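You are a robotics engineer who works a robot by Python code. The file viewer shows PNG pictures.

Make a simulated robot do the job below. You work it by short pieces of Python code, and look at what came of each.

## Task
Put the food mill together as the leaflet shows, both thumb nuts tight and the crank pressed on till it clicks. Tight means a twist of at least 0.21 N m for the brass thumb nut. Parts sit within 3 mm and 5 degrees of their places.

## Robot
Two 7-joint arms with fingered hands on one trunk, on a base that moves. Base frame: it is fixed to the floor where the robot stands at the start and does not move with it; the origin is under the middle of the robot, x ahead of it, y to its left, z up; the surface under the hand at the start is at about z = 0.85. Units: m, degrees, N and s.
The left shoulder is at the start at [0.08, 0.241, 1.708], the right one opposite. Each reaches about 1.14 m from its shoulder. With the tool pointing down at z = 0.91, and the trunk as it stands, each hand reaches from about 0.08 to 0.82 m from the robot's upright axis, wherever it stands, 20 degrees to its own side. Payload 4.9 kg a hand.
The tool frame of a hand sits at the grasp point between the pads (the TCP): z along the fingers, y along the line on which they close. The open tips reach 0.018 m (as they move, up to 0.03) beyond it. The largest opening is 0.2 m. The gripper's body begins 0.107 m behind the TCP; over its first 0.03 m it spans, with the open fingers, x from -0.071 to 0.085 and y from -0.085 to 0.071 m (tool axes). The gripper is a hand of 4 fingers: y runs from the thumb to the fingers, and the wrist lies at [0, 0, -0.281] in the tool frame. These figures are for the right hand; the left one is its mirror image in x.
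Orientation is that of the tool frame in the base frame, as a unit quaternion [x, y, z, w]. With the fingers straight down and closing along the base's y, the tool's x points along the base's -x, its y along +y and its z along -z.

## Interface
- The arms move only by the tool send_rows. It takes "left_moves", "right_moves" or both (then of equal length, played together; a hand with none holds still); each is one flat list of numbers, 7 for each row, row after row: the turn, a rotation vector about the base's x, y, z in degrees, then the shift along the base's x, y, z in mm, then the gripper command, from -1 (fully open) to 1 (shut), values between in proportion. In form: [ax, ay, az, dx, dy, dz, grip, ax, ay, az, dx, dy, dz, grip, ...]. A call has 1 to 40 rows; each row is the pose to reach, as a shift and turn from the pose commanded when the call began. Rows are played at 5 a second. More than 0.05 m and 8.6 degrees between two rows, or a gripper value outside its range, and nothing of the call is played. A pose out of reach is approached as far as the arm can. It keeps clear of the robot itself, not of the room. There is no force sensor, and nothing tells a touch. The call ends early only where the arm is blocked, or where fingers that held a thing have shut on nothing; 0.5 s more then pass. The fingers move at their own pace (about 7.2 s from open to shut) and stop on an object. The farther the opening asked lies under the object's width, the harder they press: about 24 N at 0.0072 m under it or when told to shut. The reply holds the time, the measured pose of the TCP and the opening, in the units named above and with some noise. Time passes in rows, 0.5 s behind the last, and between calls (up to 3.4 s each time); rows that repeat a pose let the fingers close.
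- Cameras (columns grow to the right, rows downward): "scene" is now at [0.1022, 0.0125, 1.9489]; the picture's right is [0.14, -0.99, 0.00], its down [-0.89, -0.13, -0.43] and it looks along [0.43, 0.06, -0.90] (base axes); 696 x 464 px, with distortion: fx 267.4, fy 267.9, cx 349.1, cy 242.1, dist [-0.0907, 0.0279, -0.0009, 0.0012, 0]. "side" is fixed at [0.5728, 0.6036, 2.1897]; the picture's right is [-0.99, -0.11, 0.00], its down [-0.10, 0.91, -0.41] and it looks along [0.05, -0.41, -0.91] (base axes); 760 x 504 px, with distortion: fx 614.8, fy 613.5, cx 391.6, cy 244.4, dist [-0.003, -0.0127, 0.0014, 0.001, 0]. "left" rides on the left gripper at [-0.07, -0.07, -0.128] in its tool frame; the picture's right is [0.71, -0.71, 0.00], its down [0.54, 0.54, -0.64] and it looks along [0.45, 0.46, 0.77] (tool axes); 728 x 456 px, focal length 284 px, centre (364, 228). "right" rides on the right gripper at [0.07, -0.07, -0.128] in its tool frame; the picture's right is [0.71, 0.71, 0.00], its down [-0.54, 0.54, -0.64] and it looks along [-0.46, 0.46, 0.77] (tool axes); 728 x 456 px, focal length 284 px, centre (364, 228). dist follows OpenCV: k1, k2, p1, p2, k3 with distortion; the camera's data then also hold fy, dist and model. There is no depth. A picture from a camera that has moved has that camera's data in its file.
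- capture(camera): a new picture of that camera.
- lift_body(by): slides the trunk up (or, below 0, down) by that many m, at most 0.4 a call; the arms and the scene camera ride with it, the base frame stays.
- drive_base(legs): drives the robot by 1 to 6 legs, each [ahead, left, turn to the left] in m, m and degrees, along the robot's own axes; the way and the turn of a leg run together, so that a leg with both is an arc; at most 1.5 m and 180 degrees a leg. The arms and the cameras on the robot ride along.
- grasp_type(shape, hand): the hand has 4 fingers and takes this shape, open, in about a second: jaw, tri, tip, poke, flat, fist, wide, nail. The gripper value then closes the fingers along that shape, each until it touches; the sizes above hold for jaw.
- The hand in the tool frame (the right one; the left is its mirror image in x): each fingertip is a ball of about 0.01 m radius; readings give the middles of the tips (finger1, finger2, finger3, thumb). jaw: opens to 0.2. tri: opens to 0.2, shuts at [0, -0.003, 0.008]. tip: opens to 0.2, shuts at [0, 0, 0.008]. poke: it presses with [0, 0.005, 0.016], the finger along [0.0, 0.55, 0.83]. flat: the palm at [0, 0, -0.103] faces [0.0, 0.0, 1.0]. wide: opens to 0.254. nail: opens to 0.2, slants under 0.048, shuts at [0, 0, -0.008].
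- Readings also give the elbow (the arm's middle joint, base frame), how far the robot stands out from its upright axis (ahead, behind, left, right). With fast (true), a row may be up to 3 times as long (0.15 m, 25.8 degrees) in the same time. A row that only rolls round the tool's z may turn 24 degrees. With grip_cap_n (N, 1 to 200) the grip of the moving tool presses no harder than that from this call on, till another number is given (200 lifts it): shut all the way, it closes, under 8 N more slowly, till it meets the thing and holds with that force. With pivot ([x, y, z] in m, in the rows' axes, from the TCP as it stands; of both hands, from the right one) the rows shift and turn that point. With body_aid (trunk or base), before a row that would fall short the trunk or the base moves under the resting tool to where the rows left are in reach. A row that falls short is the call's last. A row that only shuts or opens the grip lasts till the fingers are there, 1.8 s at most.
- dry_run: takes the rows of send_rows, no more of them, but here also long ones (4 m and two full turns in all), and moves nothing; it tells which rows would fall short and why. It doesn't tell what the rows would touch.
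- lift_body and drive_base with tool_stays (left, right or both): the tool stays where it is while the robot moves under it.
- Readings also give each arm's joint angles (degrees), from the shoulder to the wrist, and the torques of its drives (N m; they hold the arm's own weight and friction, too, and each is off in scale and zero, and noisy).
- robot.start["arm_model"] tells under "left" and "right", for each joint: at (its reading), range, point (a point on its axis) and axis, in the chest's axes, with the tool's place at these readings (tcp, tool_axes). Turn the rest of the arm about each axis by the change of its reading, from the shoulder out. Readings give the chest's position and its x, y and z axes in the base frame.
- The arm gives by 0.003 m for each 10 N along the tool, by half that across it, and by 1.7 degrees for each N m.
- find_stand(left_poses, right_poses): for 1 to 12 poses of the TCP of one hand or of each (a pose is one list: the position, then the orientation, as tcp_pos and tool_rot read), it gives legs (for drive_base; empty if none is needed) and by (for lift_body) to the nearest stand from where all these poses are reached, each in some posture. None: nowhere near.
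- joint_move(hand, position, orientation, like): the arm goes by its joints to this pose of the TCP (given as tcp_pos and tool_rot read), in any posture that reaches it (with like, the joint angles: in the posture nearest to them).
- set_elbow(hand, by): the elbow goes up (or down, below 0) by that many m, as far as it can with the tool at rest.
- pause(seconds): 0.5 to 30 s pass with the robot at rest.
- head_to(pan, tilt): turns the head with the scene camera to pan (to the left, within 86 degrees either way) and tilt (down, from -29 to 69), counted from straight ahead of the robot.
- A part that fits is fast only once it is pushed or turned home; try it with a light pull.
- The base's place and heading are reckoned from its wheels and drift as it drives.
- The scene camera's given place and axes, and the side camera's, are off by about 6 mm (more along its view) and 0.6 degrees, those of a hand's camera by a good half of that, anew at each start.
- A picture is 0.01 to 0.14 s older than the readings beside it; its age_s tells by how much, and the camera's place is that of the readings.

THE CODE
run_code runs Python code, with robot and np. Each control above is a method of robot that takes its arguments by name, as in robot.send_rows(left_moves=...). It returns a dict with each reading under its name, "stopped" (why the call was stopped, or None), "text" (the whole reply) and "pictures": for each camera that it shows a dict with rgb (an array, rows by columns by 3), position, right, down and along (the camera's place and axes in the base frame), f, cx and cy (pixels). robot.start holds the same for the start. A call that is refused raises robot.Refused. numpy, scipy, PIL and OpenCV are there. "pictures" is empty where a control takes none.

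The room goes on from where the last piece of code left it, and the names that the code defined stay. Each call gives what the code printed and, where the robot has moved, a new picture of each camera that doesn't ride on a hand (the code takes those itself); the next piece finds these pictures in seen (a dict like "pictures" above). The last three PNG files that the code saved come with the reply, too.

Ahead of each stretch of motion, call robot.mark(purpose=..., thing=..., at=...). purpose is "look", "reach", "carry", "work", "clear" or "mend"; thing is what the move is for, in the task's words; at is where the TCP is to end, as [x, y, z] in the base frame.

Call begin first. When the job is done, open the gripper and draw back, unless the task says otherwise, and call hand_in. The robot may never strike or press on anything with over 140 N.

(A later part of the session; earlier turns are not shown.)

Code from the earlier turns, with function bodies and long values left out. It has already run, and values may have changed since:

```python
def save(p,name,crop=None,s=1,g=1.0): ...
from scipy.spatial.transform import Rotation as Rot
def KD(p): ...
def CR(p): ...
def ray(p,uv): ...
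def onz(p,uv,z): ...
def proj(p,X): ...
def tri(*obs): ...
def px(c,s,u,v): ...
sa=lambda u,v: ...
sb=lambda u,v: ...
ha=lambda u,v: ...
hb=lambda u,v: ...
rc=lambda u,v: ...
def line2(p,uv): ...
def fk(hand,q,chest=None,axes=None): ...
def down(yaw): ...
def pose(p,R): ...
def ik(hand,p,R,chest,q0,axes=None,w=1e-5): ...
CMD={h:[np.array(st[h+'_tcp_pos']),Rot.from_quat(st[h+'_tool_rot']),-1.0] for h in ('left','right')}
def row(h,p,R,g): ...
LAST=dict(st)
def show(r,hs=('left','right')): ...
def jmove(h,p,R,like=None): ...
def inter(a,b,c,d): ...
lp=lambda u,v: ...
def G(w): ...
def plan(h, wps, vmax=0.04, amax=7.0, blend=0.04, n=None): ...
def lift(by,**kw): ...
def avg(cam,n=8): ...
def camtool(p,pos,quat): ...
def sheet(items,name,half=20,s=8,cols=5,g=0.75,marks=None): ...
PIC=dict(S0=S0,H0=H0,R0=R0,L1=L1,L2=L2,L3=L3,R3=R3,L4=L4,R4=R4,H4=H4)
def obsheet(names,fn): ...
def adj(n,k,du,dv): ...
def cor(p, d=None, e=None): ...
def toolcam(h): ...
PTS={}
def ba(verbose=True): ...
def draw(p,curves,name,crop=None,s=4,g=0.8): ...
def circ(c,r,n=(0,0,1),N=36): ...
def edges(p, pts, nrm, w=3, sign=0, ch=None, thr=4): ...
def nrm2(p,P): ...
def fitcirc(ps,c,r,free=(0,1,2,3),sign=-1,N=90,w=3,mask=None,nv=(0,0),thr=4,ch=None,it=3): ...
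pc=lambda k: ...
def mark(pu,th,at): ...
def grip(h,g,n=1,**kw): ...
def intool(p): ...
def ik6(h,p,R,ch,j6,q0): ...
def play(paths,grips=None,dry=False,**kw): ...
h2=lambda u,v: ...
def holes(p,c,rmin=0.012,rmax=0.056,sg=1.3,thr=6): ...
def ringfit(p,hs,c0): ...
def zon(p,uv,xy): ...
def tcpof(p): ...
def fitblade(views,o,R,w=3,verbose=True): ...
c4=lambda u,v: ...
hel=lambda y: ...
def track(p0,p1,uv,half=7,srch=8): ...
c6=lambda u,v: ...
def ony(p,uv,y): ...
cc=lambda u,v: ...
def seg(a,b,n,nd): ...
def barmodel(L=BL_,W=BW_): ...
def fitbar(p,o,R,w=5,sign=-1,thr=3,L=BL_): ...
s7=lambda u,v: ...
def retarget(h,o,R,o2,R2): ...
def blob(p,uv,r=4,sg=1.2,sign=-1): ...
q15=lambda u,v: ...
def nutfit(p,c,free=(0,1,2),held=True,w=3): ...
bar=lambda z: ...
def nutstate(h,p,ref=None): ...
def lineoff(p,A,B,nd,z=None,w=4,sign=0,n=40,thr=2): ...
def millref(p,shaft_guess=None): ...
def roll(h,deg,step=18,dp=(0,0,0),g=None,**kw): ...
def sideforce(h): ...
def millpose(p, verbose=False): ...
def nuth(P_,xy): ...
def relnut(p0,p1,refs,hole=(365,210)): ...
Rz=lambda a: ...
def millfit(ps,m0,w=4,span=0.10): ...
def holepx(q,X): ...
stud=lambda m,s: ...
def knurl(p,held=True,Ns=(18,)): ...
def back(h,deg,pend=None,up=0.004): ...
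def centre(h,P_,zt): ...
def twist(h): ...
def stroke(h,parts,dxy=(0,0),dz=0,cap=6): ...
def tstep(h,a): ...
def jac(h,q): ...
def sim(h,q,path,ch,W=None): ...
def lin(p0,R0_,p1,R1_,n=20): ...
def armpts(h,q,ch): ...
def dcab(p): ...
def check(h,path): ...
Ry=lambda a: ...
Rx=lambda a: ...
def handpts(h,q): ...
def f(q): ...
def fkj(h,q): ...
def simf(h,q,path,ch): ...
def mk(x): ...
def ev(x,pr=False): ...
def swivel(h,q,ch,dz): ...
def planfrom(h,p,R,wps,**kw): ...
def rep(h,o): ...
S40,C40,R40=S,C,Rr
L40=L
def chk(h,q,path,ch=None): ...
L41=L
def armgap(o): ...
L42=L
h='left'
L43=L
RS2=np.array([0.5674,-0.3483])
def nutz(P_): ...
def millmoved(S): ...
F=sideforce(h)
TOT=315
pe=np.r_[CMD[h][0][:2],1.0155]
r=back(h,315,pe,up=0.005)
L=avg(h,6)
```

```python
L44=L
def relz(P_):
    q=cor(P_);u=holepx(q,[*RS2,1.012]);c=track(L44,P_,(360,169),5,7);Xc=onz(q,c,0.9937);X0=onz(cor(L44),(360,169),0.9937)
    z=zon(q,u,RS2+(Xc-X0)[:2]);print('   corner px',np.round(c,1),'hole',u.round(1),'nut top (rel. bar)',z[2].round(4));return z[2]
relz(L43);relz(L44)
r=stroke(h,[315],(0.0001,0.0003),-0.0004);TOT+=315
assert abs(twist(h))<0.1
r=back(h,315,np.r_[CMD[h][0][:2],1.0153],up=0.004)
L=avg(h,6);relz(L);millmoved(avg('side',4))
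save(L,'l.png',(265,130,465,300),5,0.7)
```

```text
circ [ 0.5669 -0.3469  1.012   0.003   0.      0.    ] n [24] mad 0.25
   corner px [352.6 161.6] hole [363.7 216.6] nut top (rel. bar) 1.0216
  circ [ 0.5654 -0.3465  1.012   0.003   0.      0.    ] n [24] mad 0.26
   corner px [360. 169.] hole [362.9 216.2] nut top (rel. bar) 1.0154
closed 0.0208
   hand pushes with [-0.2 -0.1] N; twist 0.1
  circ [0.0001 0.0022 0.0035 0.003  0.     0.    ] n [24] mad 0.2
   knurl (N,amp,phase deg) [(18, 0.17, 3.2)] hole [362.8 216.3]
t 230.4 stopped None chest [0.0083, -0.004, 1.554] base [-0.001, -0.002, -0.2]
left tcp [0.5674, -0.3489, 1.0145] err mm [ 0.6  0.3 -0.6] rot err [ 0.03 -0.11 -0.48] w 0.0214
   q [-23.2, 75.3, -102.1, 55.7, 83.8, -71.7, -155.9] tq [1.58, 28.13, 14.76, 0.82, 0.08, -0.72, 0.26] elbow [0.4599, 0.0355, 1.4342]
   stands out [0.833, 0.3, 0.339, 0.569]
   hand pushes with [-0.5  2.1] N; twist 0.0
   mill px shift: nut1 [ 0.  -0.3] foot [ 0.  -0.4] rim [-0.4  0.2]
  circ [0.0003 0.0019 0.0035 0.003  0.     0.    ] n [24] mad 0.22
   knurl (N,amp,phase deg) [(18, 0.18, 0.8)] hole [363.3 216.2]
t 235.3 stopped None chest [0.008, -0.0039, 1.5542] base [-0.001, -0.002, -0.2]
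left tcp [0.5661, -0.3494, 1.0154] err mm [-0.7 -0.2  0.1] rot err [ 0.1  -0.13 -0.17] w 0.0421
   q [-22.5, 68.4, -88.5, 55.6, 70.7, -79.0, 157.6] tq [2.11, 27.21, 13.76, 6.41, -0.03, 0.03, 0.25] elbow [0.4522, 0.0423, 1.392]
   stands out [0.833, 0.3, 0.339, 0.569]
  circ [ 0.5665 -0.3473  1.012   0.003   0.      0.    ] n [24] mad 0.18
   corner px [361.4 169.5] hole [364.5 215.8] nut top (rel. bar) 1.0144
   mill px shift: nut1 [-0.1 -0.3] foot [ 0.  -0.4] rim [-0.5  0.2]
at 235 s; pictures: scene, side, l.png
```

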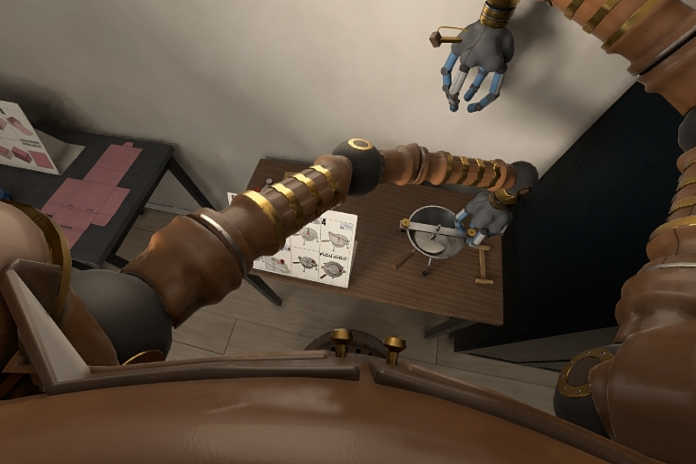

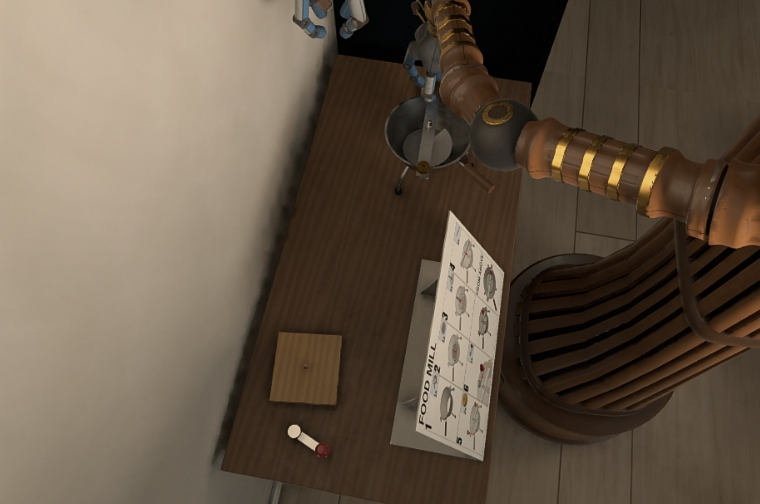

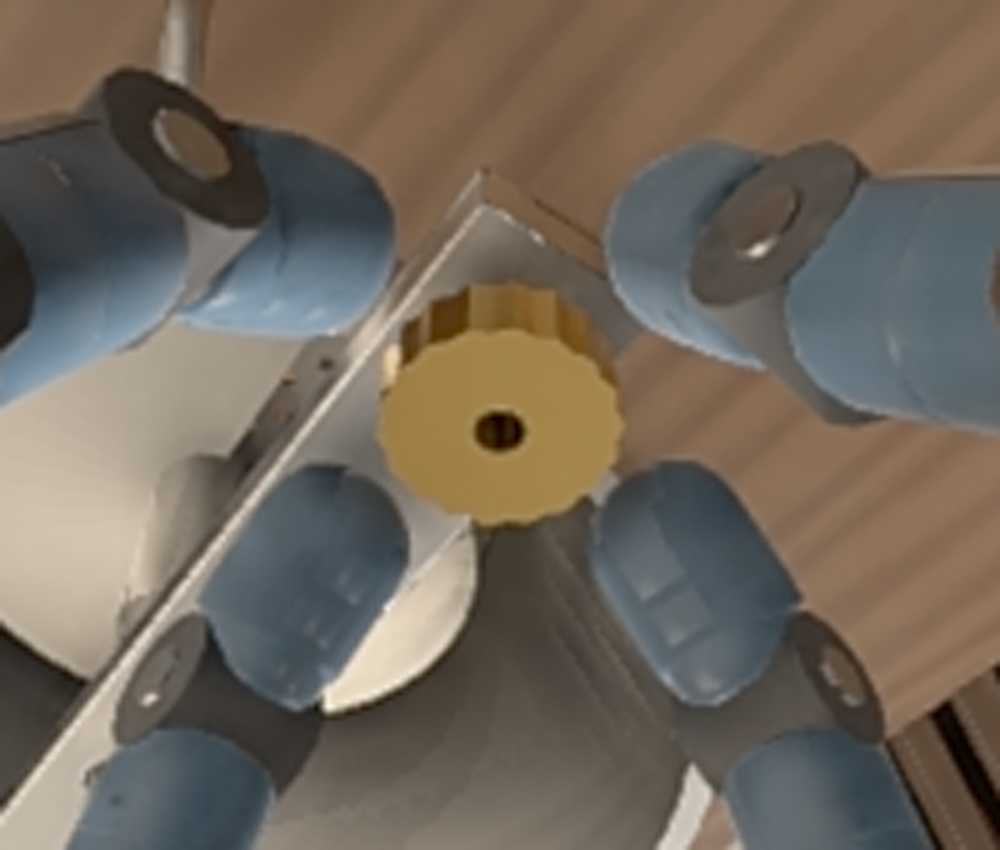

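```python
r=stroke(h,[315],(0,0),-0.0004);TOT+=315
assert abs(twist(h))<0.12
r=back(h,315,np.r_[CMD[h][0][:2],1.0153],up=0.004)
L=avg(h,6);relz(L);millmoved(avg('side',4))
r=stroke(h,[315],(0,0),-0.0003);TOT+=315
L=avg(h,6);nutz(L);print(TOT)
save(L,'l.png',(265,130,465,300),5,0.7)
```

```text
closed 0.0204
   hand pushes with [0.3 0.1] N; twist -0.13
  circ [0.0002 0.0014 0.0035 0.003  0.     0.    ] n [24] mad 0.11
   knurl (N,amp,phase deg) [(18, 0.17, -4.3)] hole [363.8 215.7]
t 241.1 stopped None chest [0.0083, -0.0042, 1.5541] base [-0.001, -0.002, -0.2]
left tcp [0.5669, -0.3497, 1.0152] err mm [ 0.1 -0.5  0.3] rot err [ 0.03 -0.11 -0.26] w 0.0208
   q [-23.1, 74.7, -101.1, 55.5, 82.8, -72.4, -155.9] tq [2.08, 27.64, 14.52, 1.67, 0.01, -0.71, 0.33] elbow [0.4585, 0.0357, 1.4253]
   stands out [0.833, 0.3, 0.339, 0.57]
   hand pushes with [-0.2  2.1] N; twist 0.07
   mill px shift: nut1 [-0.1 -0.3] foot [ 0.  -0.4] rim [-0.4  0.2]
  circ [0.0003 0.0014 0.0035 0.003  0.     0.    ] n [24] mad 0.2
   knurl (N,amp,phase deg) [(18, 0.14, -5.8)] hole [364.  215.8]
t 245.9 stopped None chest [0.008, -0.0039, 1.5542] base [-0.001, -0.002, -0.2]
left tcp [0.5676, -0.3482, 1.015] err mm [ 0.8  1.  -0.3] rot err [0.13 0.1  0.07] w 0.0419
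   q [-22.3, 68.7, -89.1, 55.7, 71.5, -78.8, 157.7] tq [1.51, 26.73, 13.65, 5.6, 0.01, 0.02, 0.2] elbow [0.4514, 0.043, 1.3926]
   stands out [0.833, 0.3, 0.339, 0.569]
  circ [ 0.5659 -0.3489  1.012   0.003   0.      0.    ] n [24] mad 0.01
   corner px [361.9 168.5] hole [365.5 213.4] nut top (rel. bar) 1.013
   mill px shift: nut1 [-0.1 -0.3] foot [-0.1 -0.3] rim [-0.5  0.2]
closed 0.0204
   hand pushes with [0.6 1.6] N; twist 0.01
  circ [-0.0008  0.0003  0.0035  0.003   0.      0.    ] n [24] mad 0.2
   knurl (N,amp,phase deg) [(18, 0.22, 8.8)] hole [363.9 213.7]
t 252.1 stopped None chest [0.0078, -0.0045, 1.5549] base [-0.001, -0.002, -0.2]
left tcp [0.5662, -0.3487, 1.0137] err mm [-0.6  0.5 -1.3] rot err [-0.07  0.22 -0.37] w 0.0214
   q [-23.0, 74.7, -101.0, 55.5, 83.1, -72.2, -156.3] tq [1.42, 26.12, 13.48, 1.32, 0.01, -0.79, 0.32] elbow [0.4581, 0.0364, 1.4273]
   stands out [0.833, 0.3, 0.339, 0.57]
   hand pushes with [-0.3  2.4] N; twist 0.06
   mill px shift: nut1 [-0.1 -0.3] foot [-0.1 -0.3] rim [-0.4  0.2]
  circ [-0.0003  0.0007  0.0035  0.003   0.      0.    ] n [24] mad 0.2
   knurl (N,amp,phase deg) [(18, 0.18, 7.7)] hole [364.  214.6]
  circ [ 0.5658 -0.3477  1.012   0.003   0.      0.    ] n [24] mad 0.23
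   nut top z [ 0.5674 -0.3481  1.0142] tcp [ 0.5656 -0.3484  1.0151]
1260
at 252 s; pictures: scene, side, l.png
```

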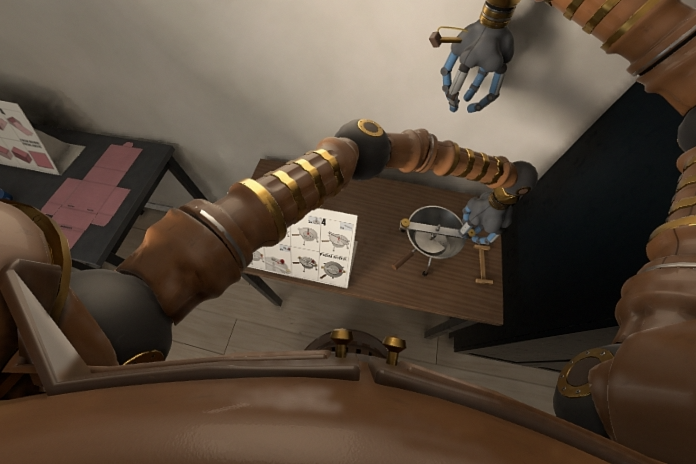

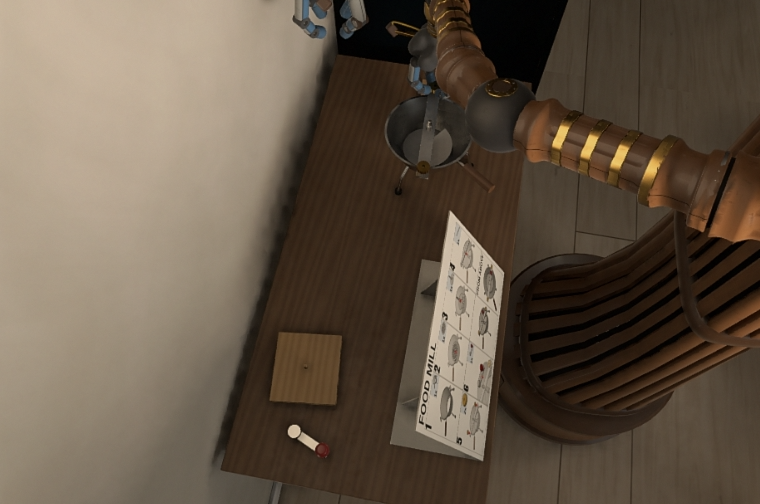

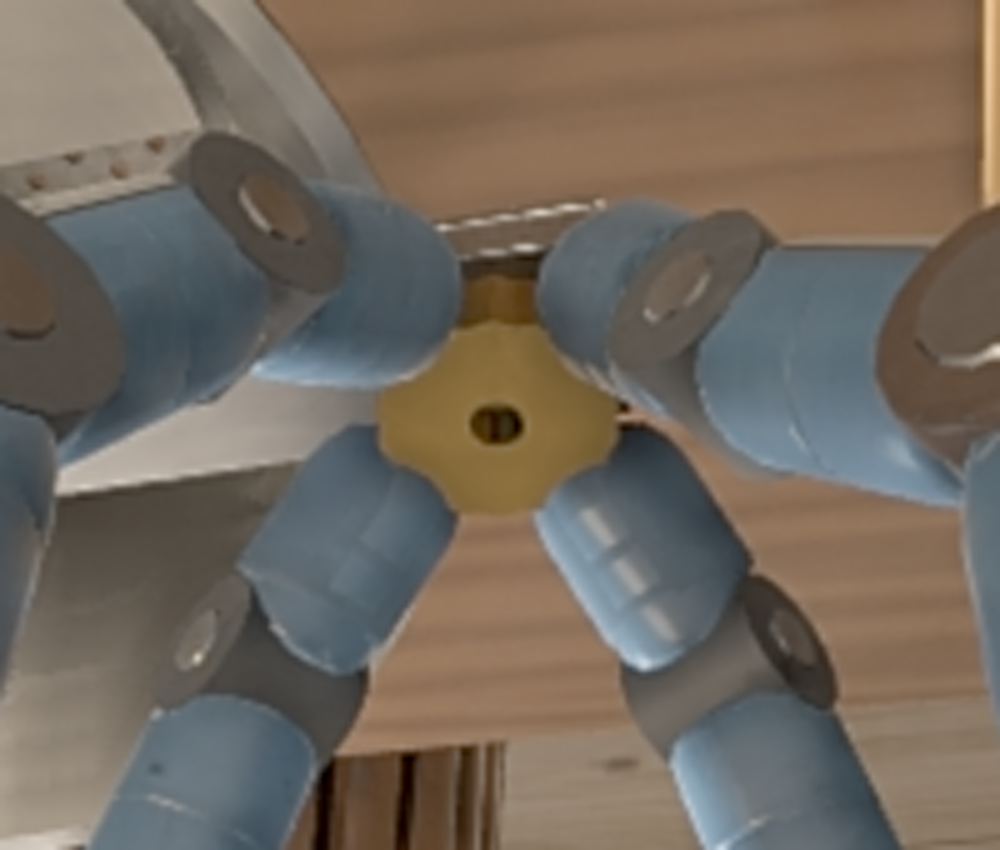

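```python
print(L['keys'])
r=back(h,315,np.r_[CMD[h][0][:2],1.0153],up=0.004)
L=avg(h,6);relz(L);millmoved(avg('side',4))
r=stroke(h,[170],(0,-0.0002),-0.0003);TOT+=170
L=avg(h,6);L45=L;print(TOT)
save(L,'l.png',(265,130,465,300),5,0.7)
```

```text
['stopped', 'text', 'taken', 'pictures']
t 257.0 stopped None chest [0.0078, -0.0033, 1.5513] base [-0.001, -0.002, -0.2]
left tcp [0.5665, -0.3482, 1.0156] err mm [-0.3  1.   0.3] rot err [ 0.01  0.11 -0.06] w 0.0424
   q [-22.4, 69.4, -90.4, 55.8, 72.8, -78.2, 158.0] tq [1.41, 27.98, 13.6, 5.63, -0.06, 0.01, 0.2] elbow [0.4501, 0.0447, 1.3951]
   stands out [0.833, 0.3, 0.339, 0.569]
  circ [ 0.5659 -0.3464  1.012   0.003   0.      0.    ] n [24] mad 0.15
   corner px [359.9 168.2] hole [363.4 212.4] nut top (rel. bar) 1.0124
   mill px shift: nut1 [-0.1 -0.3] foot [-0.1 -0.3] rim [-0.5  0.2]
closed 0.0208
   hand pushes with [-0.2  0. ] N; twist -0.05
  circ [-0.001   0.0002  0.0035  0.003   0.      0.    ] n [24] mad 0.15
   knurl (N,amp,phase deg) [(18, 0.12, 3.7)] hole [363.8 213.5]
t 261.3 stopped None chest [0.0075, -0.0031, 1.5518] base [-0.001, -0.002, -0.2]
left tcp [0.5683, -0.3481, 1.0148] err mm [ 1.5  1.3 -0.2] rot err [-0.11  0.12 -0.29] w 0.0203
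   q [-22.8, 73.7, -99.0, 55.5, 81.1, -73.4, -11.4] tq [-0.19, 27.72, 14.94, 1.26, 0.1, 0.04, 0.23] elbow [0.4575, 0.0378, 1.426]
   stands out [0.833, 0.3, 0.34, 0.569]
   hand pushes with [-0.2 -0.6] N; twist -0.03
   mill px shift: nut1 [-0.1 -0.3] foot [-0.1 -0.3] rim [-0.4  0.2]
  circ [-0.0009  0.      0.0035  0.003   0.      0.    ] n [24] mad 0.18
   knurl (N,amp,phase deg) [(18, 0.12, 0.2)] hole [364.2 213.4]
1430
at 261 s; pictures: scene, side, l.png
```

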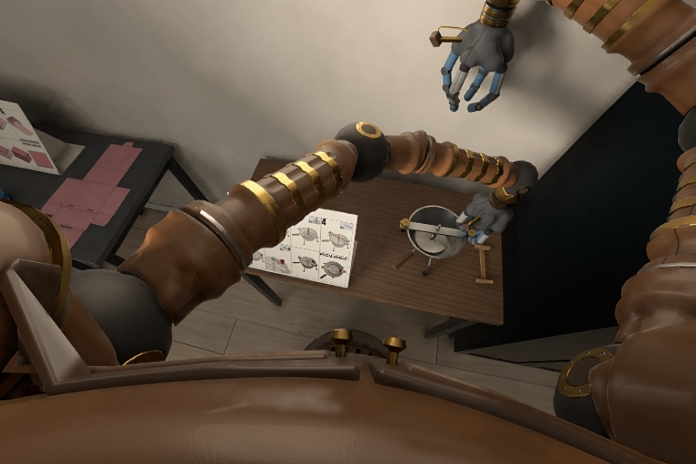

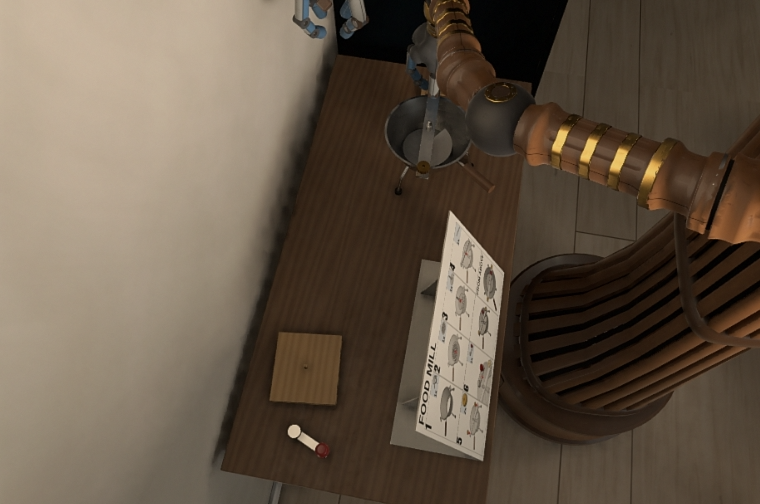

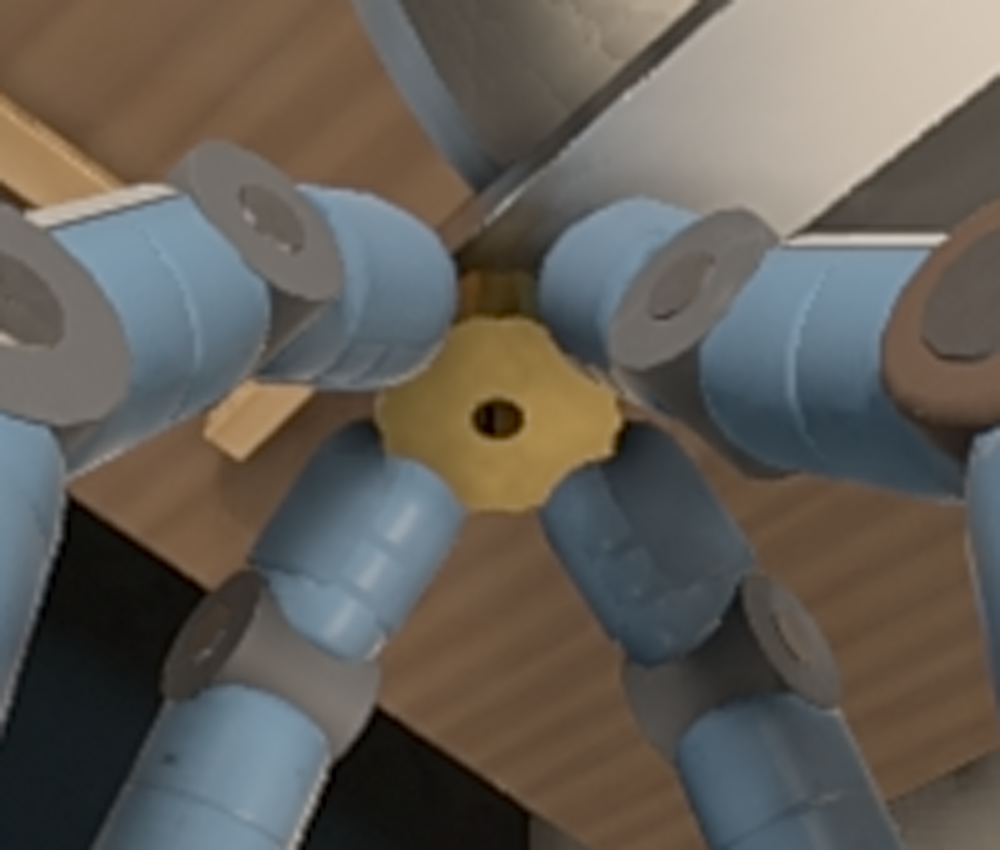

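```python
def tstep2(h,a,**kw):
    r=roll(h,a,6,quiet=True,**kw);P_=avg(h,4);print('+',a,'tcp',r[h+'_tcp_pos'],'tq',r[h+'_joint torques'],'w',r[h+'_width'],'yaw err',(Rot.from_quat(r[h+'_tool_rot'])*CMD[h][1].inv()).as_rotvec(degrees=True)[2].round(2));print('   ',r[h+'_fingertips']);sideforce(h);millmoved(avg('side',4));knurl(P_);return P_
PS=[L45]
PS.append(tstep2(h,22,grip_cap_n=16));TOT+=22
if abs(twist(h))<0.2:
    PS.append(tstep2(h,18));TOT+=18
print(TOT)
save(np.concatenate([p['rgb'][170:250,325:405] for p in PS],1),'l.png',None,6,0.7)
```

```text
+ 22 tcp [0.5665, -0.3474, 1.0143] tq [1.7, 27.44, 12.2, 2.84, 0.03, -0.68, 0.28] w 0.0201 yaw err -0.13
    [[-0.0196, -0.0003, 0.0079], [0.0001, 0.0202, 0.01], [0.0201, 0.0001, 0.007], [-0.0001, -0.0204, 0.0078]]
   hand pushes with [-0.3  2. ] N; twist 0.02
   mill px shift: nut1 [-0.2 -0.3] foot [-0.1 -0.3] rim [ 0.3 -0.1]
  circ [-0.0018  0.0028  0.0035  0.003   0.      0.    ] n [14] mad 0.46
   knurl (N,amp,phase deg) [(18, 0.41, 8.7)] hole [359.9 215.1]
+ 18 tcp [0.5668, -0.3478, 1.0145] tq [0.88, 29.42, 15.2, 2.23, -0.04, 0.1, 0.29] w 0.0202 yaw err -0.2
    [[-0.0196, -0.0003, 0.0079], [-0.0005, 0.021, 0.009], [0.0201, 0.0001, 0.007], [-0.0001, -0.0204, 0.0078]]
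   hand pushes with [ 0.4 -0.7] N; twist 0.03
   mill px shift: nut1 [-0.2 -0.3] foot [-0.1 -0.4] rim [ 0.3 -0.1]
  circ [ 0.0021 -0.0016  0.0035  0.003   0.      0.    ] n [6] mad 0.13
   knurl (N,amp,phase deg) [(18, 0.42, -7.2)] hole [369.6 214.7]
1470
at 264 s; pictures: scene, side, l.png
```

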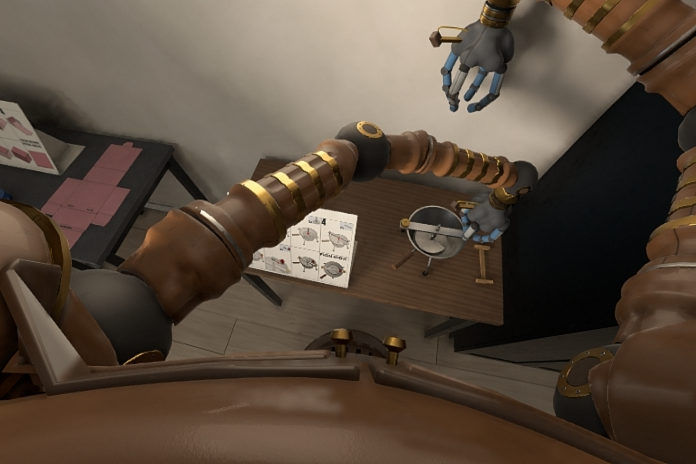

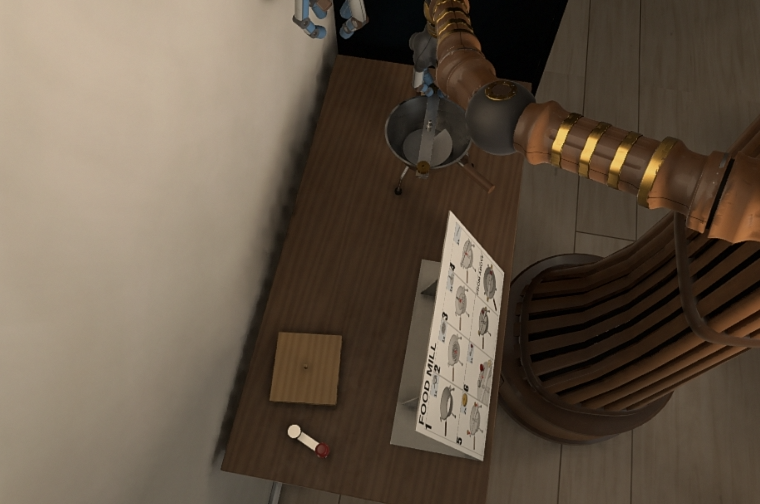

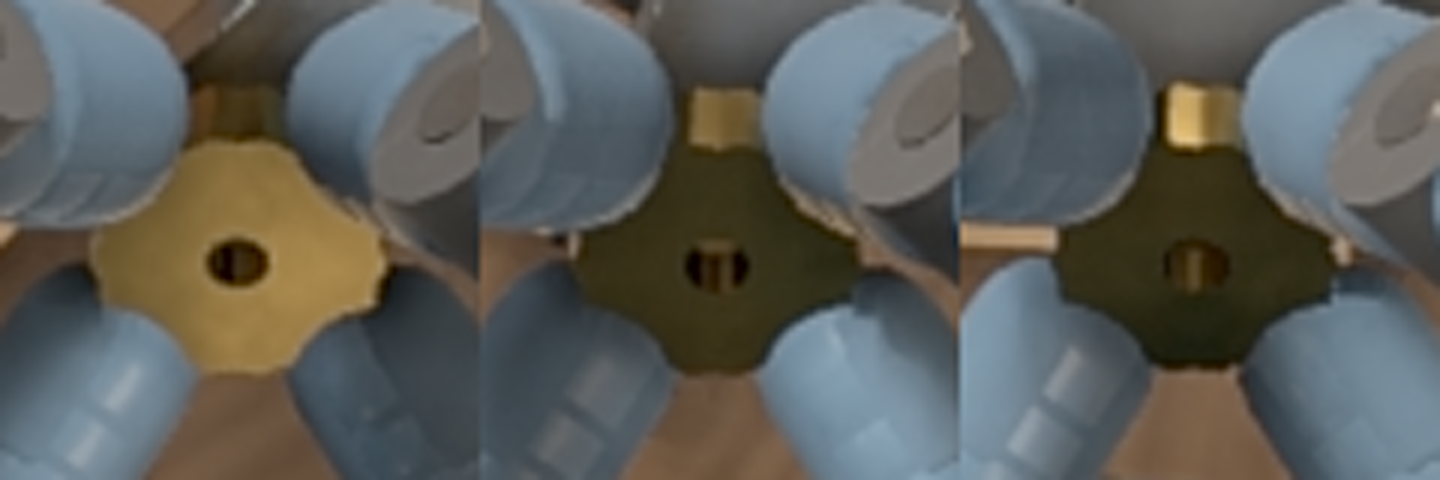

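```python
PS=[PS[-1]]
for k in range(4):
    PS.append(tstep2(h,27));TOT+=27
    if twist(h)<-0.13: break
print(TOT,LAST['left_joint angles'])
save(np.concatenate([p['rgb'][170:250,325:405] for p in PS],1),'l.png',None,4,0.7)
```

```text
+ 27 tcp [0.567, -0.3474, 1.0144] tq [1.55, 28.02, 13.67, 1.74, -0.09, -0.36, 0.23] w 0.0203 yaw err 0.03
    [[-0.0202, 0.0014, 0.0081], [-0.0002, 0.0203, 0.009], [0.0201, 0.0001, 0.007], [-0.0001, -0.0204, 0.0078]]
   hand pushes with [0.3 0.9] N; twist -0.03
   mill px shift: nut1 [-0.3 -0.3] foot [-0.2 -0.4] rim [-0.5  0.3]
  circ [ 0.002  -0.0009  0.0035  0.003   0.      0.    ] n [14] mad 0.5
   knurl (N,amp,phase deg) [(18, 0.59, -8.7)] hole [368.6 215.2]
+ 27 tcp [0.567, -0.3479, 1.0142] tq [-0.6, 29.03, 14.9, 2.77, -0.17, 0.34, 0.1] w 0.0203 yaw err 0.32
    [[-0.0202, 0.0014, 0.0081], [0.0014, 0.0206, 0.0096], [0.0199, -0.0016, 0.0084], [-0.0001, -0.0204, 0.0078]]
   hand pushes with [ 1.  -1.5] N; twist -0.16
   mill px shift: nut1 [-0.5 -0.5] foot [-0.4 -0.5] rim [-0.5  0.2]
  circ [-0.0003  0.0005  0.0035  0.003   0.      0.    ] n [24] mad 0.17
   knurl (N,amp,phase deg) [(18, 0.18, -6.0)] hole [364.2 214.4]
1524 [-23.0, 74.6, -100.8, 55.6, 82.7, -72.4, -104.4]
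at 267 s; pictures: scene, side, l.png
```

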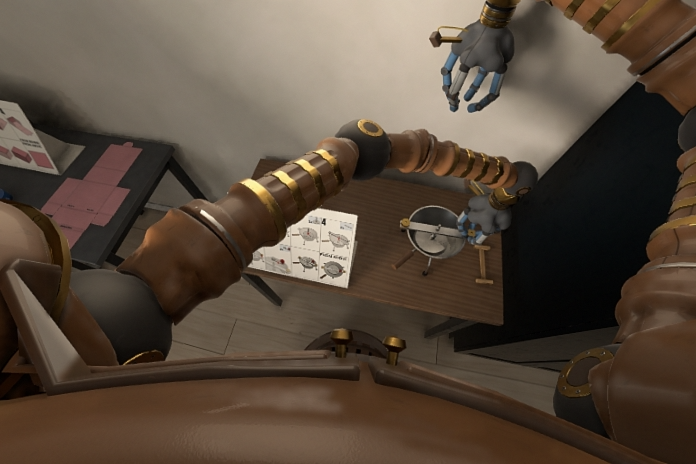

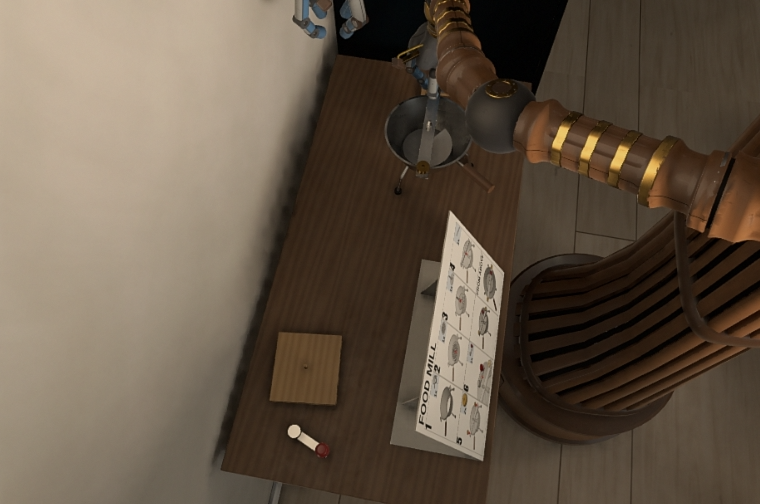

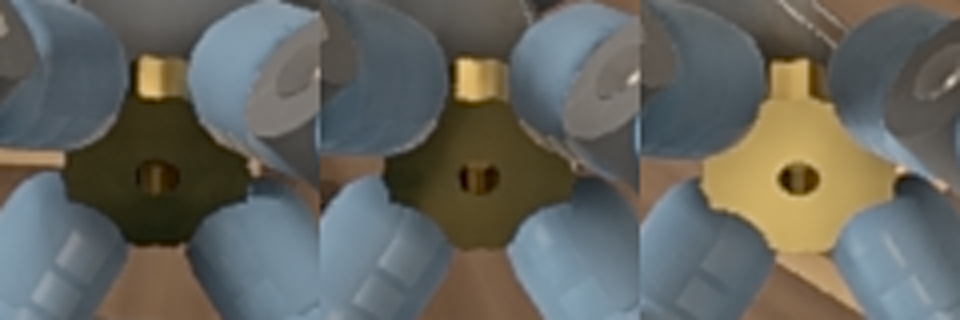

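```python
PS=[PS[-1]]
for k in range(2):
    PS.append(tstep2(h,12));TOT+=12
    if twist(h)<-0.33: break
print(TOT,LAST['left_joint angles'])
save(np.concatenate([p['rgb'][170:250,325:405] for p in PS],1),'l.png',None,6,0.7)
```

```text
+ 12 tcp [0.5663, -0.3489, 1.0149] tq [0.91, 28.83, 14.25, 1.4, -0.28, -0.29, 0.05] w 0.0204 yaw err 0.34
    [[-0.0202, 0.0014, 0.0081], [0.0014, 0.0206, 0.0096], [0.0199, -0.0016, 0.0084], [-0.0001, -0.0204, 0.0078]]
   hand pushes with [1.  0.8] N; twist -0.21
   mill px shift: nut1 [-0.8 -0.5] foot [-0.6 -0.8] rim [ 0.4 -0.6]
  circ [-0.0002  0.0005  0.0035  0.003   0.      0.    ] n [24] mad 0.1
   knurl (N,amp,phase deg) [(18, 0.18, -6.8)] hole [364.3 214.5]
+ 12 tcp [0.5662, -0.349, 1.0139] tq [2.68, 29.57, 14.17, 0.63, -0.33, -0.53, 0.01] w 0.0204 yaw err 0.51
    [[-0.0202, 0.0014, 0.0081], [0.0014, 0.0206, 0.0096], [0.0211, -0.0007, 0.0076], [-0.0001, -0.0204, 0.0078]]
   hand pushes with [1.1 1.7] N; twist -0.25
   mill px shift: nut1 [-1.  -0.5] foot [-0.8 -0.7] rim [-0.5 -0.1]
  circ [0.     0.0005 0.0035 0.003  0.     0.    ] n [24] mad 0.11
   knurl (N,amp,phase deg) [(18, 0.15, -9.5)] hole [364.6 214.7]
1548 [-23.1, 75.0, -101.6, 55.5, 83.8, -72.0, -128.4]
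at 269 s; pictures: scene, side, l.png
```

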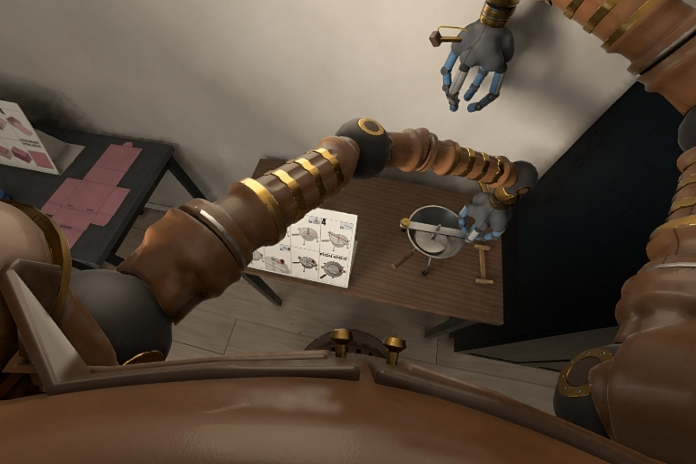

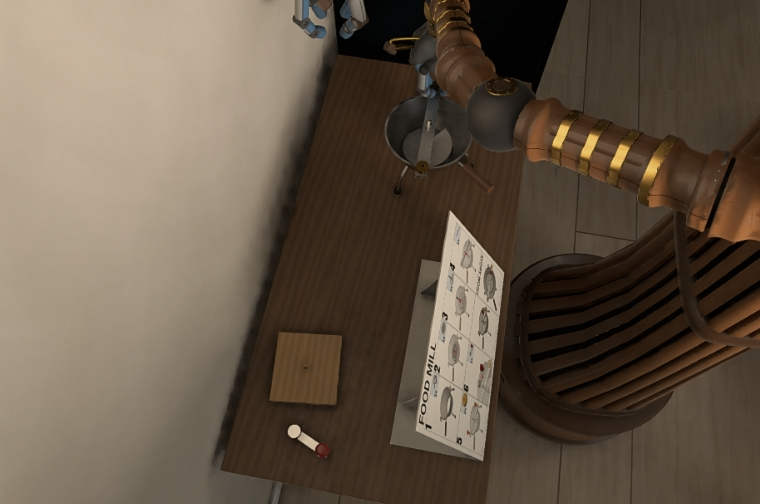

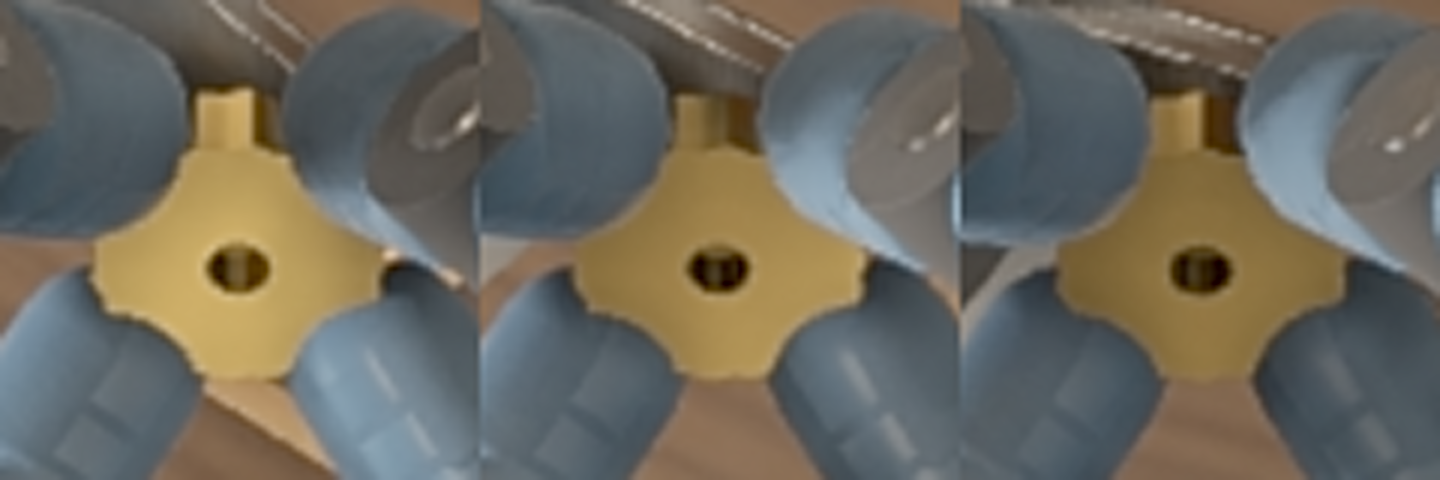

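```python
PS=[PS[-1]]
PS.append(tstep2(h,15));TOT+=15
print(TOT,LAST['left_joint angles'])
save(np.concatenate([p['rgb'][170:250,325:405] for p in PS],1),'l.png',None,6,0.7)
```

```text
+ 15 tcp [0.5663, -0.3488, 1.014] tq [3.81, 29.68, 15.06, 1.64, -0.63, -0.43, -0.26] w 0.0204 yaw err 0.9
    [[-0.0202, 0.0014, 0.0081], [0.0017, 0.0211, 0.0083], [0.0209, -0.0018, 0.0083], [-0.0001, -0.0204, 0.0078]]
   hand pushes with [2.3 1.5] N; twist -0.52
   mill px shift: nut1 [-1.2 -0.4] foot [-0.9 -0.8] rim [-0.5  0. ]
  circ [0.0001 0.0004 0.0035 0.003  0.     0.    ] n [24] mad 0.11
   knurl (N,amp,phase deg) [(18, 0.18, 5.6)] hole [364.8 214.7]
1563 [-22.9, 74.8, -101.2, 55.9, 83.0, -72.2, -142.7]
at 271 s; pictures: scene, side, l.png
```

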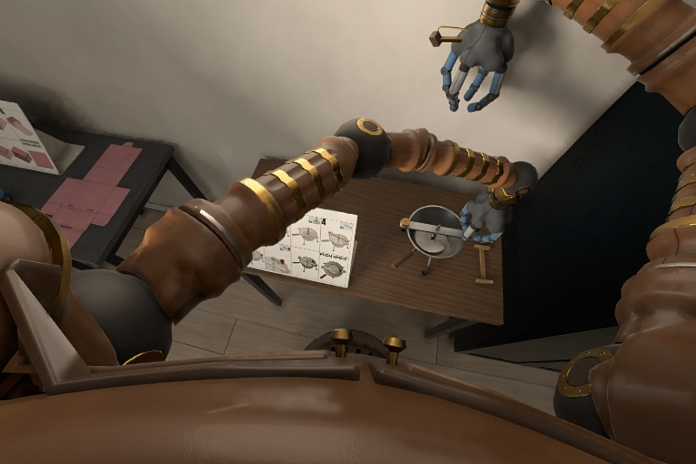

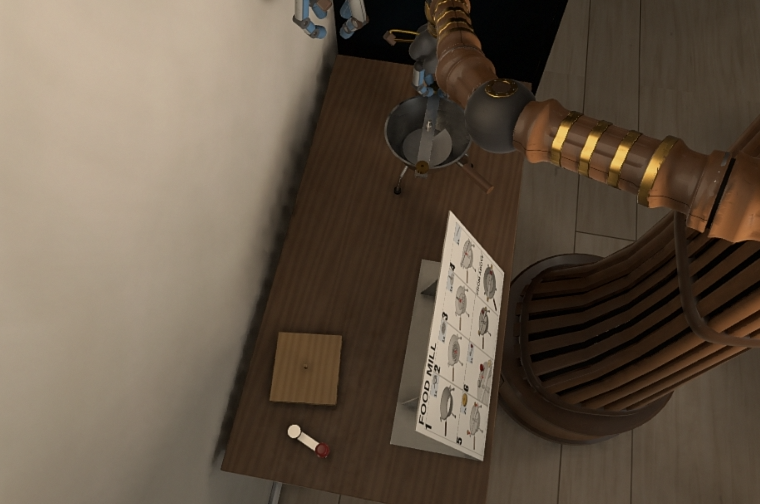

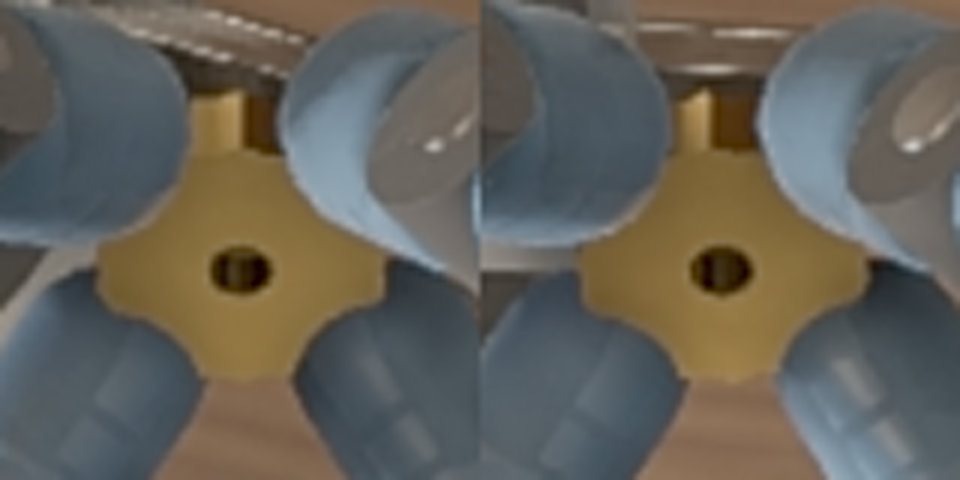

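```python
print(list(PIC.keys()));print({k:np.round(v,4) for k,v in PTS.items()})
HUB=np.array([0.783,0.4506,0.8723])
for k in PIC:
    p=pc(k)
    if p['cam']=='left': print(k,np.round(p['position'],3),proj(p,HUB).round(0))
save(L40,'l.png',(130,50,330,220),6,0.8)
save(S40,'s.png',(275,412,345,470),16,0.9)
```

```text
['S0', 'H0', 'R0', 'L1', 'L2', 'L3', 'R3', 'L4', 'R4', 'H4', 'S1', 'R8', 'R9', 'R11', 'R5', 'H8', 'L15', 'R15', 'R14', 'L16', 'L19', 'R13', 'S14', 'L22', 'L23', 'R23', 'S23', 'R24', 'R27', 'R32', 'L32', 'L24', 'R31', 'R35', 'S35', 'R30']
{'nut1': array([ 0.795 , -0.0932,  0.867 ]), 'pin': array([0.8044, 0.0282, 0.8757]), 'shaft': array([0.7811, 0.3164, 0.9821]), 'hub': array([0.7829, 0.4506, 0.8723]), 'tipA': array([0.783 , 0.2568, 0.8694]), 'tipB': array([0.7454, 0.2684, 0.8951]), 'b1': array([0.853 , 0.2457, 0.8683]), 'b2': array([0.7146, 0.2391, 0.8674]), 'b3': array([0.707 , 0.388 , 0.8665]), 'b4': array([0.846 , 0.395 , 0.8666]), 'tc': array([0.9223, 0.541 , 0.8491]), 'lTL': array([0.5431, 0.4553, 1.1166]), 'lBR': array([0.3651, 0.0432, 0.8536]), 'lTR': array([0.5152, 0.0344, 1.1154]), 'lBL': array([0.3929, 0.4648, 0.8593]), 'tab1': array([ 0.5769, -0.1095,  0.9865]), 'tab2': array([ 0.5495, -0.1104,  0.9852]), 'studL': array([ 0.5638, -0.1258,  1.0047]), 'studR': array([ 0.5689, -0.3503,  1.0054]), 'tab4': array([ 0.5562, -0.3661,  0.9861]), 'barC': array([ 0.5255, -0.4539,  0.874 ]), 'stand': array([0.557 , 0.0339, 0.8537]), 'pin2': array([ 0.5667, -0.2375,  0.9293]), 'shaft2': array([ 0.5668, -0.2371,  1.0256]), 'tipA2': array([ 0.5697, -0.2965,  0.9106]), 'tipB2': array([ 0.5286, -0.2811,  0.95  ]), 'nut2': array([0.6587, 0.3991, 0.869 ]), 'tc2': array([ 0.3064, -0.5164,  0.8484]), 'shaft3': array([ 0.5678, -0.2376,  1.0251]), 'nutH': array([ 0.5635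, -0.1242,  1.0336]), 'stand2': array([0.5864, 0.4519, 0.8557])}
L1 [0.235 0.35  1.305] [[397. 295.]]
L2 [0.48  0.473 1.379] [[475.  63.]]
L3 [0.624 0.343 1.448] [[430.  42.]]
L4 [0.623 0.342 1.228] [[459.  96.]]
L15 [0.679 0.326 1.137] [[510. 123.]]
L16 [0.679 0.325 1.077] [[541. 151.]]
L19 [ 0.468 -0.224  1.154] [[944. 245.]]
L22 [ 0.47  -0.222  1.122] [[982. 267.]]
L23 [ 0.47  -0.222  1.221] [[865. 217.]]
L32 [0.748 0.318 1.109] [[216. 103.]]
L24 [0.749 0.316 1.332] [[280.  54.]]
at 271 s; pictures: l.png, s.png
```

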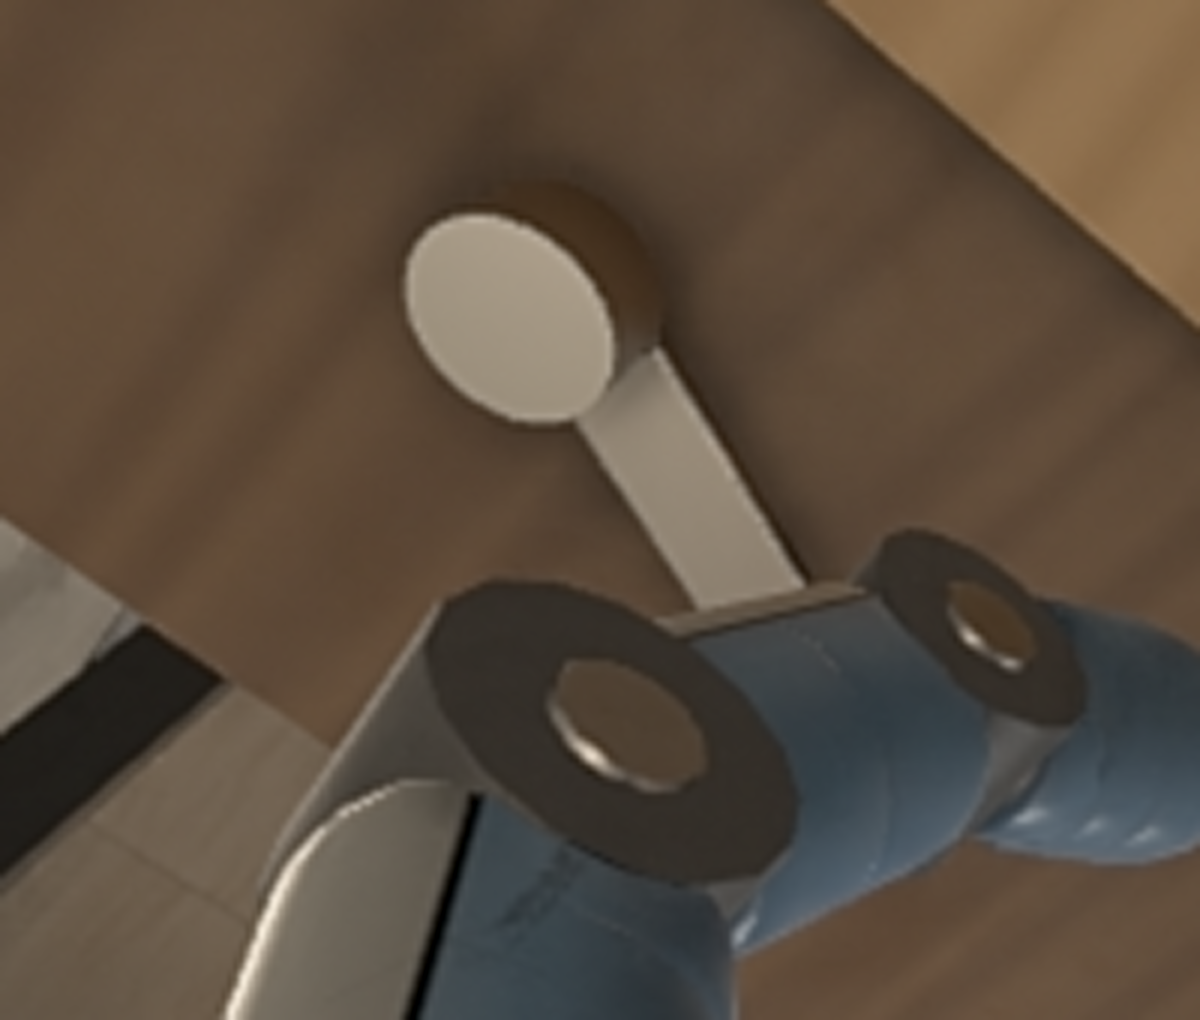

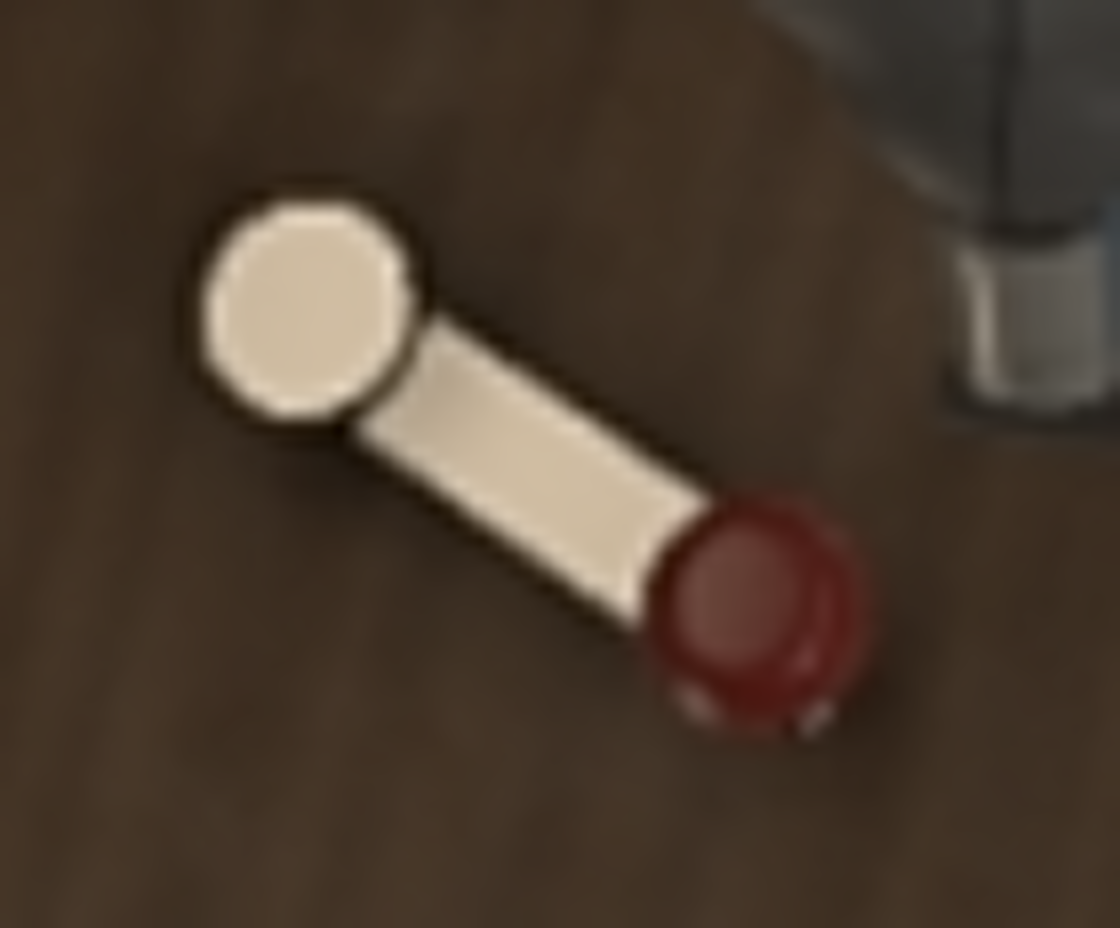

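```python
ps=[cor(L40),cor(S40),pc('L32'),pc('L24'),pc('L4')]
x=fitcirc(ps,HUB,0.015,free=(0,1,2,3),sign=-1,N=40,w=3);HUB=x[:3];RH=x[3]
cs=(275,412,345,470);cl=(130,50,330,220)
for z in (0.853,0.855,0.858):
    A=[onz(cor(S40),px(cs,16,*u),z) for u in ((437,315),(712,497),(357,428),(635,625),(812,738))]
    B=[onz(cor(L40),px(cl,6,*u),z) for u in ((659,347),(803,580),(578,420),(697,606))]
    d=(A[1]-A[0]+A[3]-A[2]);d/=np.linalg.norm(d);n=np.array([-d[1],d[0],0])
    print(z,np.degrees(np.arctan2(d[1],d[0])).round(1),[(round(1000*(a-HUB)@d,1),round(1000*(a-HUB)@n,1)) for a in A+B])
save(pc('L16'),'a.png',(480,110,640,250),7,0.7);save(pc('L4'),'b.png',(420,60,520,160),10,0.7)
save(pc('L24'),'c.png',(240,20,350,130),9,0.7)
```

```text
  circ [0.783  0.4507 0.8728 0.0131 0.     0.    ] n [40, 40, 40, 40, 40] mad 0.31
0.853 153.9 [(np.float64(10.4), np.float64(8.4)), (np.float64(53.6), np.float64(9.0)), (np.float64(9.9), np.float64(-8.6)), (np.float64(54.3), np.float64(-9.2)), (np.float64(81.3), np.float64(-8.3)), (np.float64(12.5), np.float64(6.0)), (np.float64(50.1), np.float64(6.4)), (np.float64(17.4), np.float64(-11.6)), (np.float64(48.4), np.float64(-11.9))]
0.855 153.9 [(np.float64(10.8), np.float64(8.3)), (np.float64(53.9), np.float64(8.9)), (np.float64(10.3), np.float64(-8.7)), (np.float64(54.6), np.float64(-9.3)), (np.float64(81.6), np.float64(-8.4)), (np.float64(12.2), np.float64(7.0)), (np.float64(49.5), np.float64(7.5)), (np.float64(17.1), np.float64(-10.4)), (np.float64(47.8), np.float64(-10.8))]
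0.858 153.9 [(np.float64(11.3), np.float64(8.2)), (np.float64(54.3), np.float64(8.8)), (np.float64(10.8), np.float64(-8.7)), (np.float64(55.0), np.float64(-9.3)), (np.float64(82.0), np.float64(-8.5)), (np.float64(11.7), np.float64(8.6)), (np.float64(48.6), np.float64(9.0)), (np.float64(16.6), np.float64(-8.7)), (np.float64(46.9), np.float64(-9.1))]
at 271 s; pictures: a.png, b.png, c.png
```

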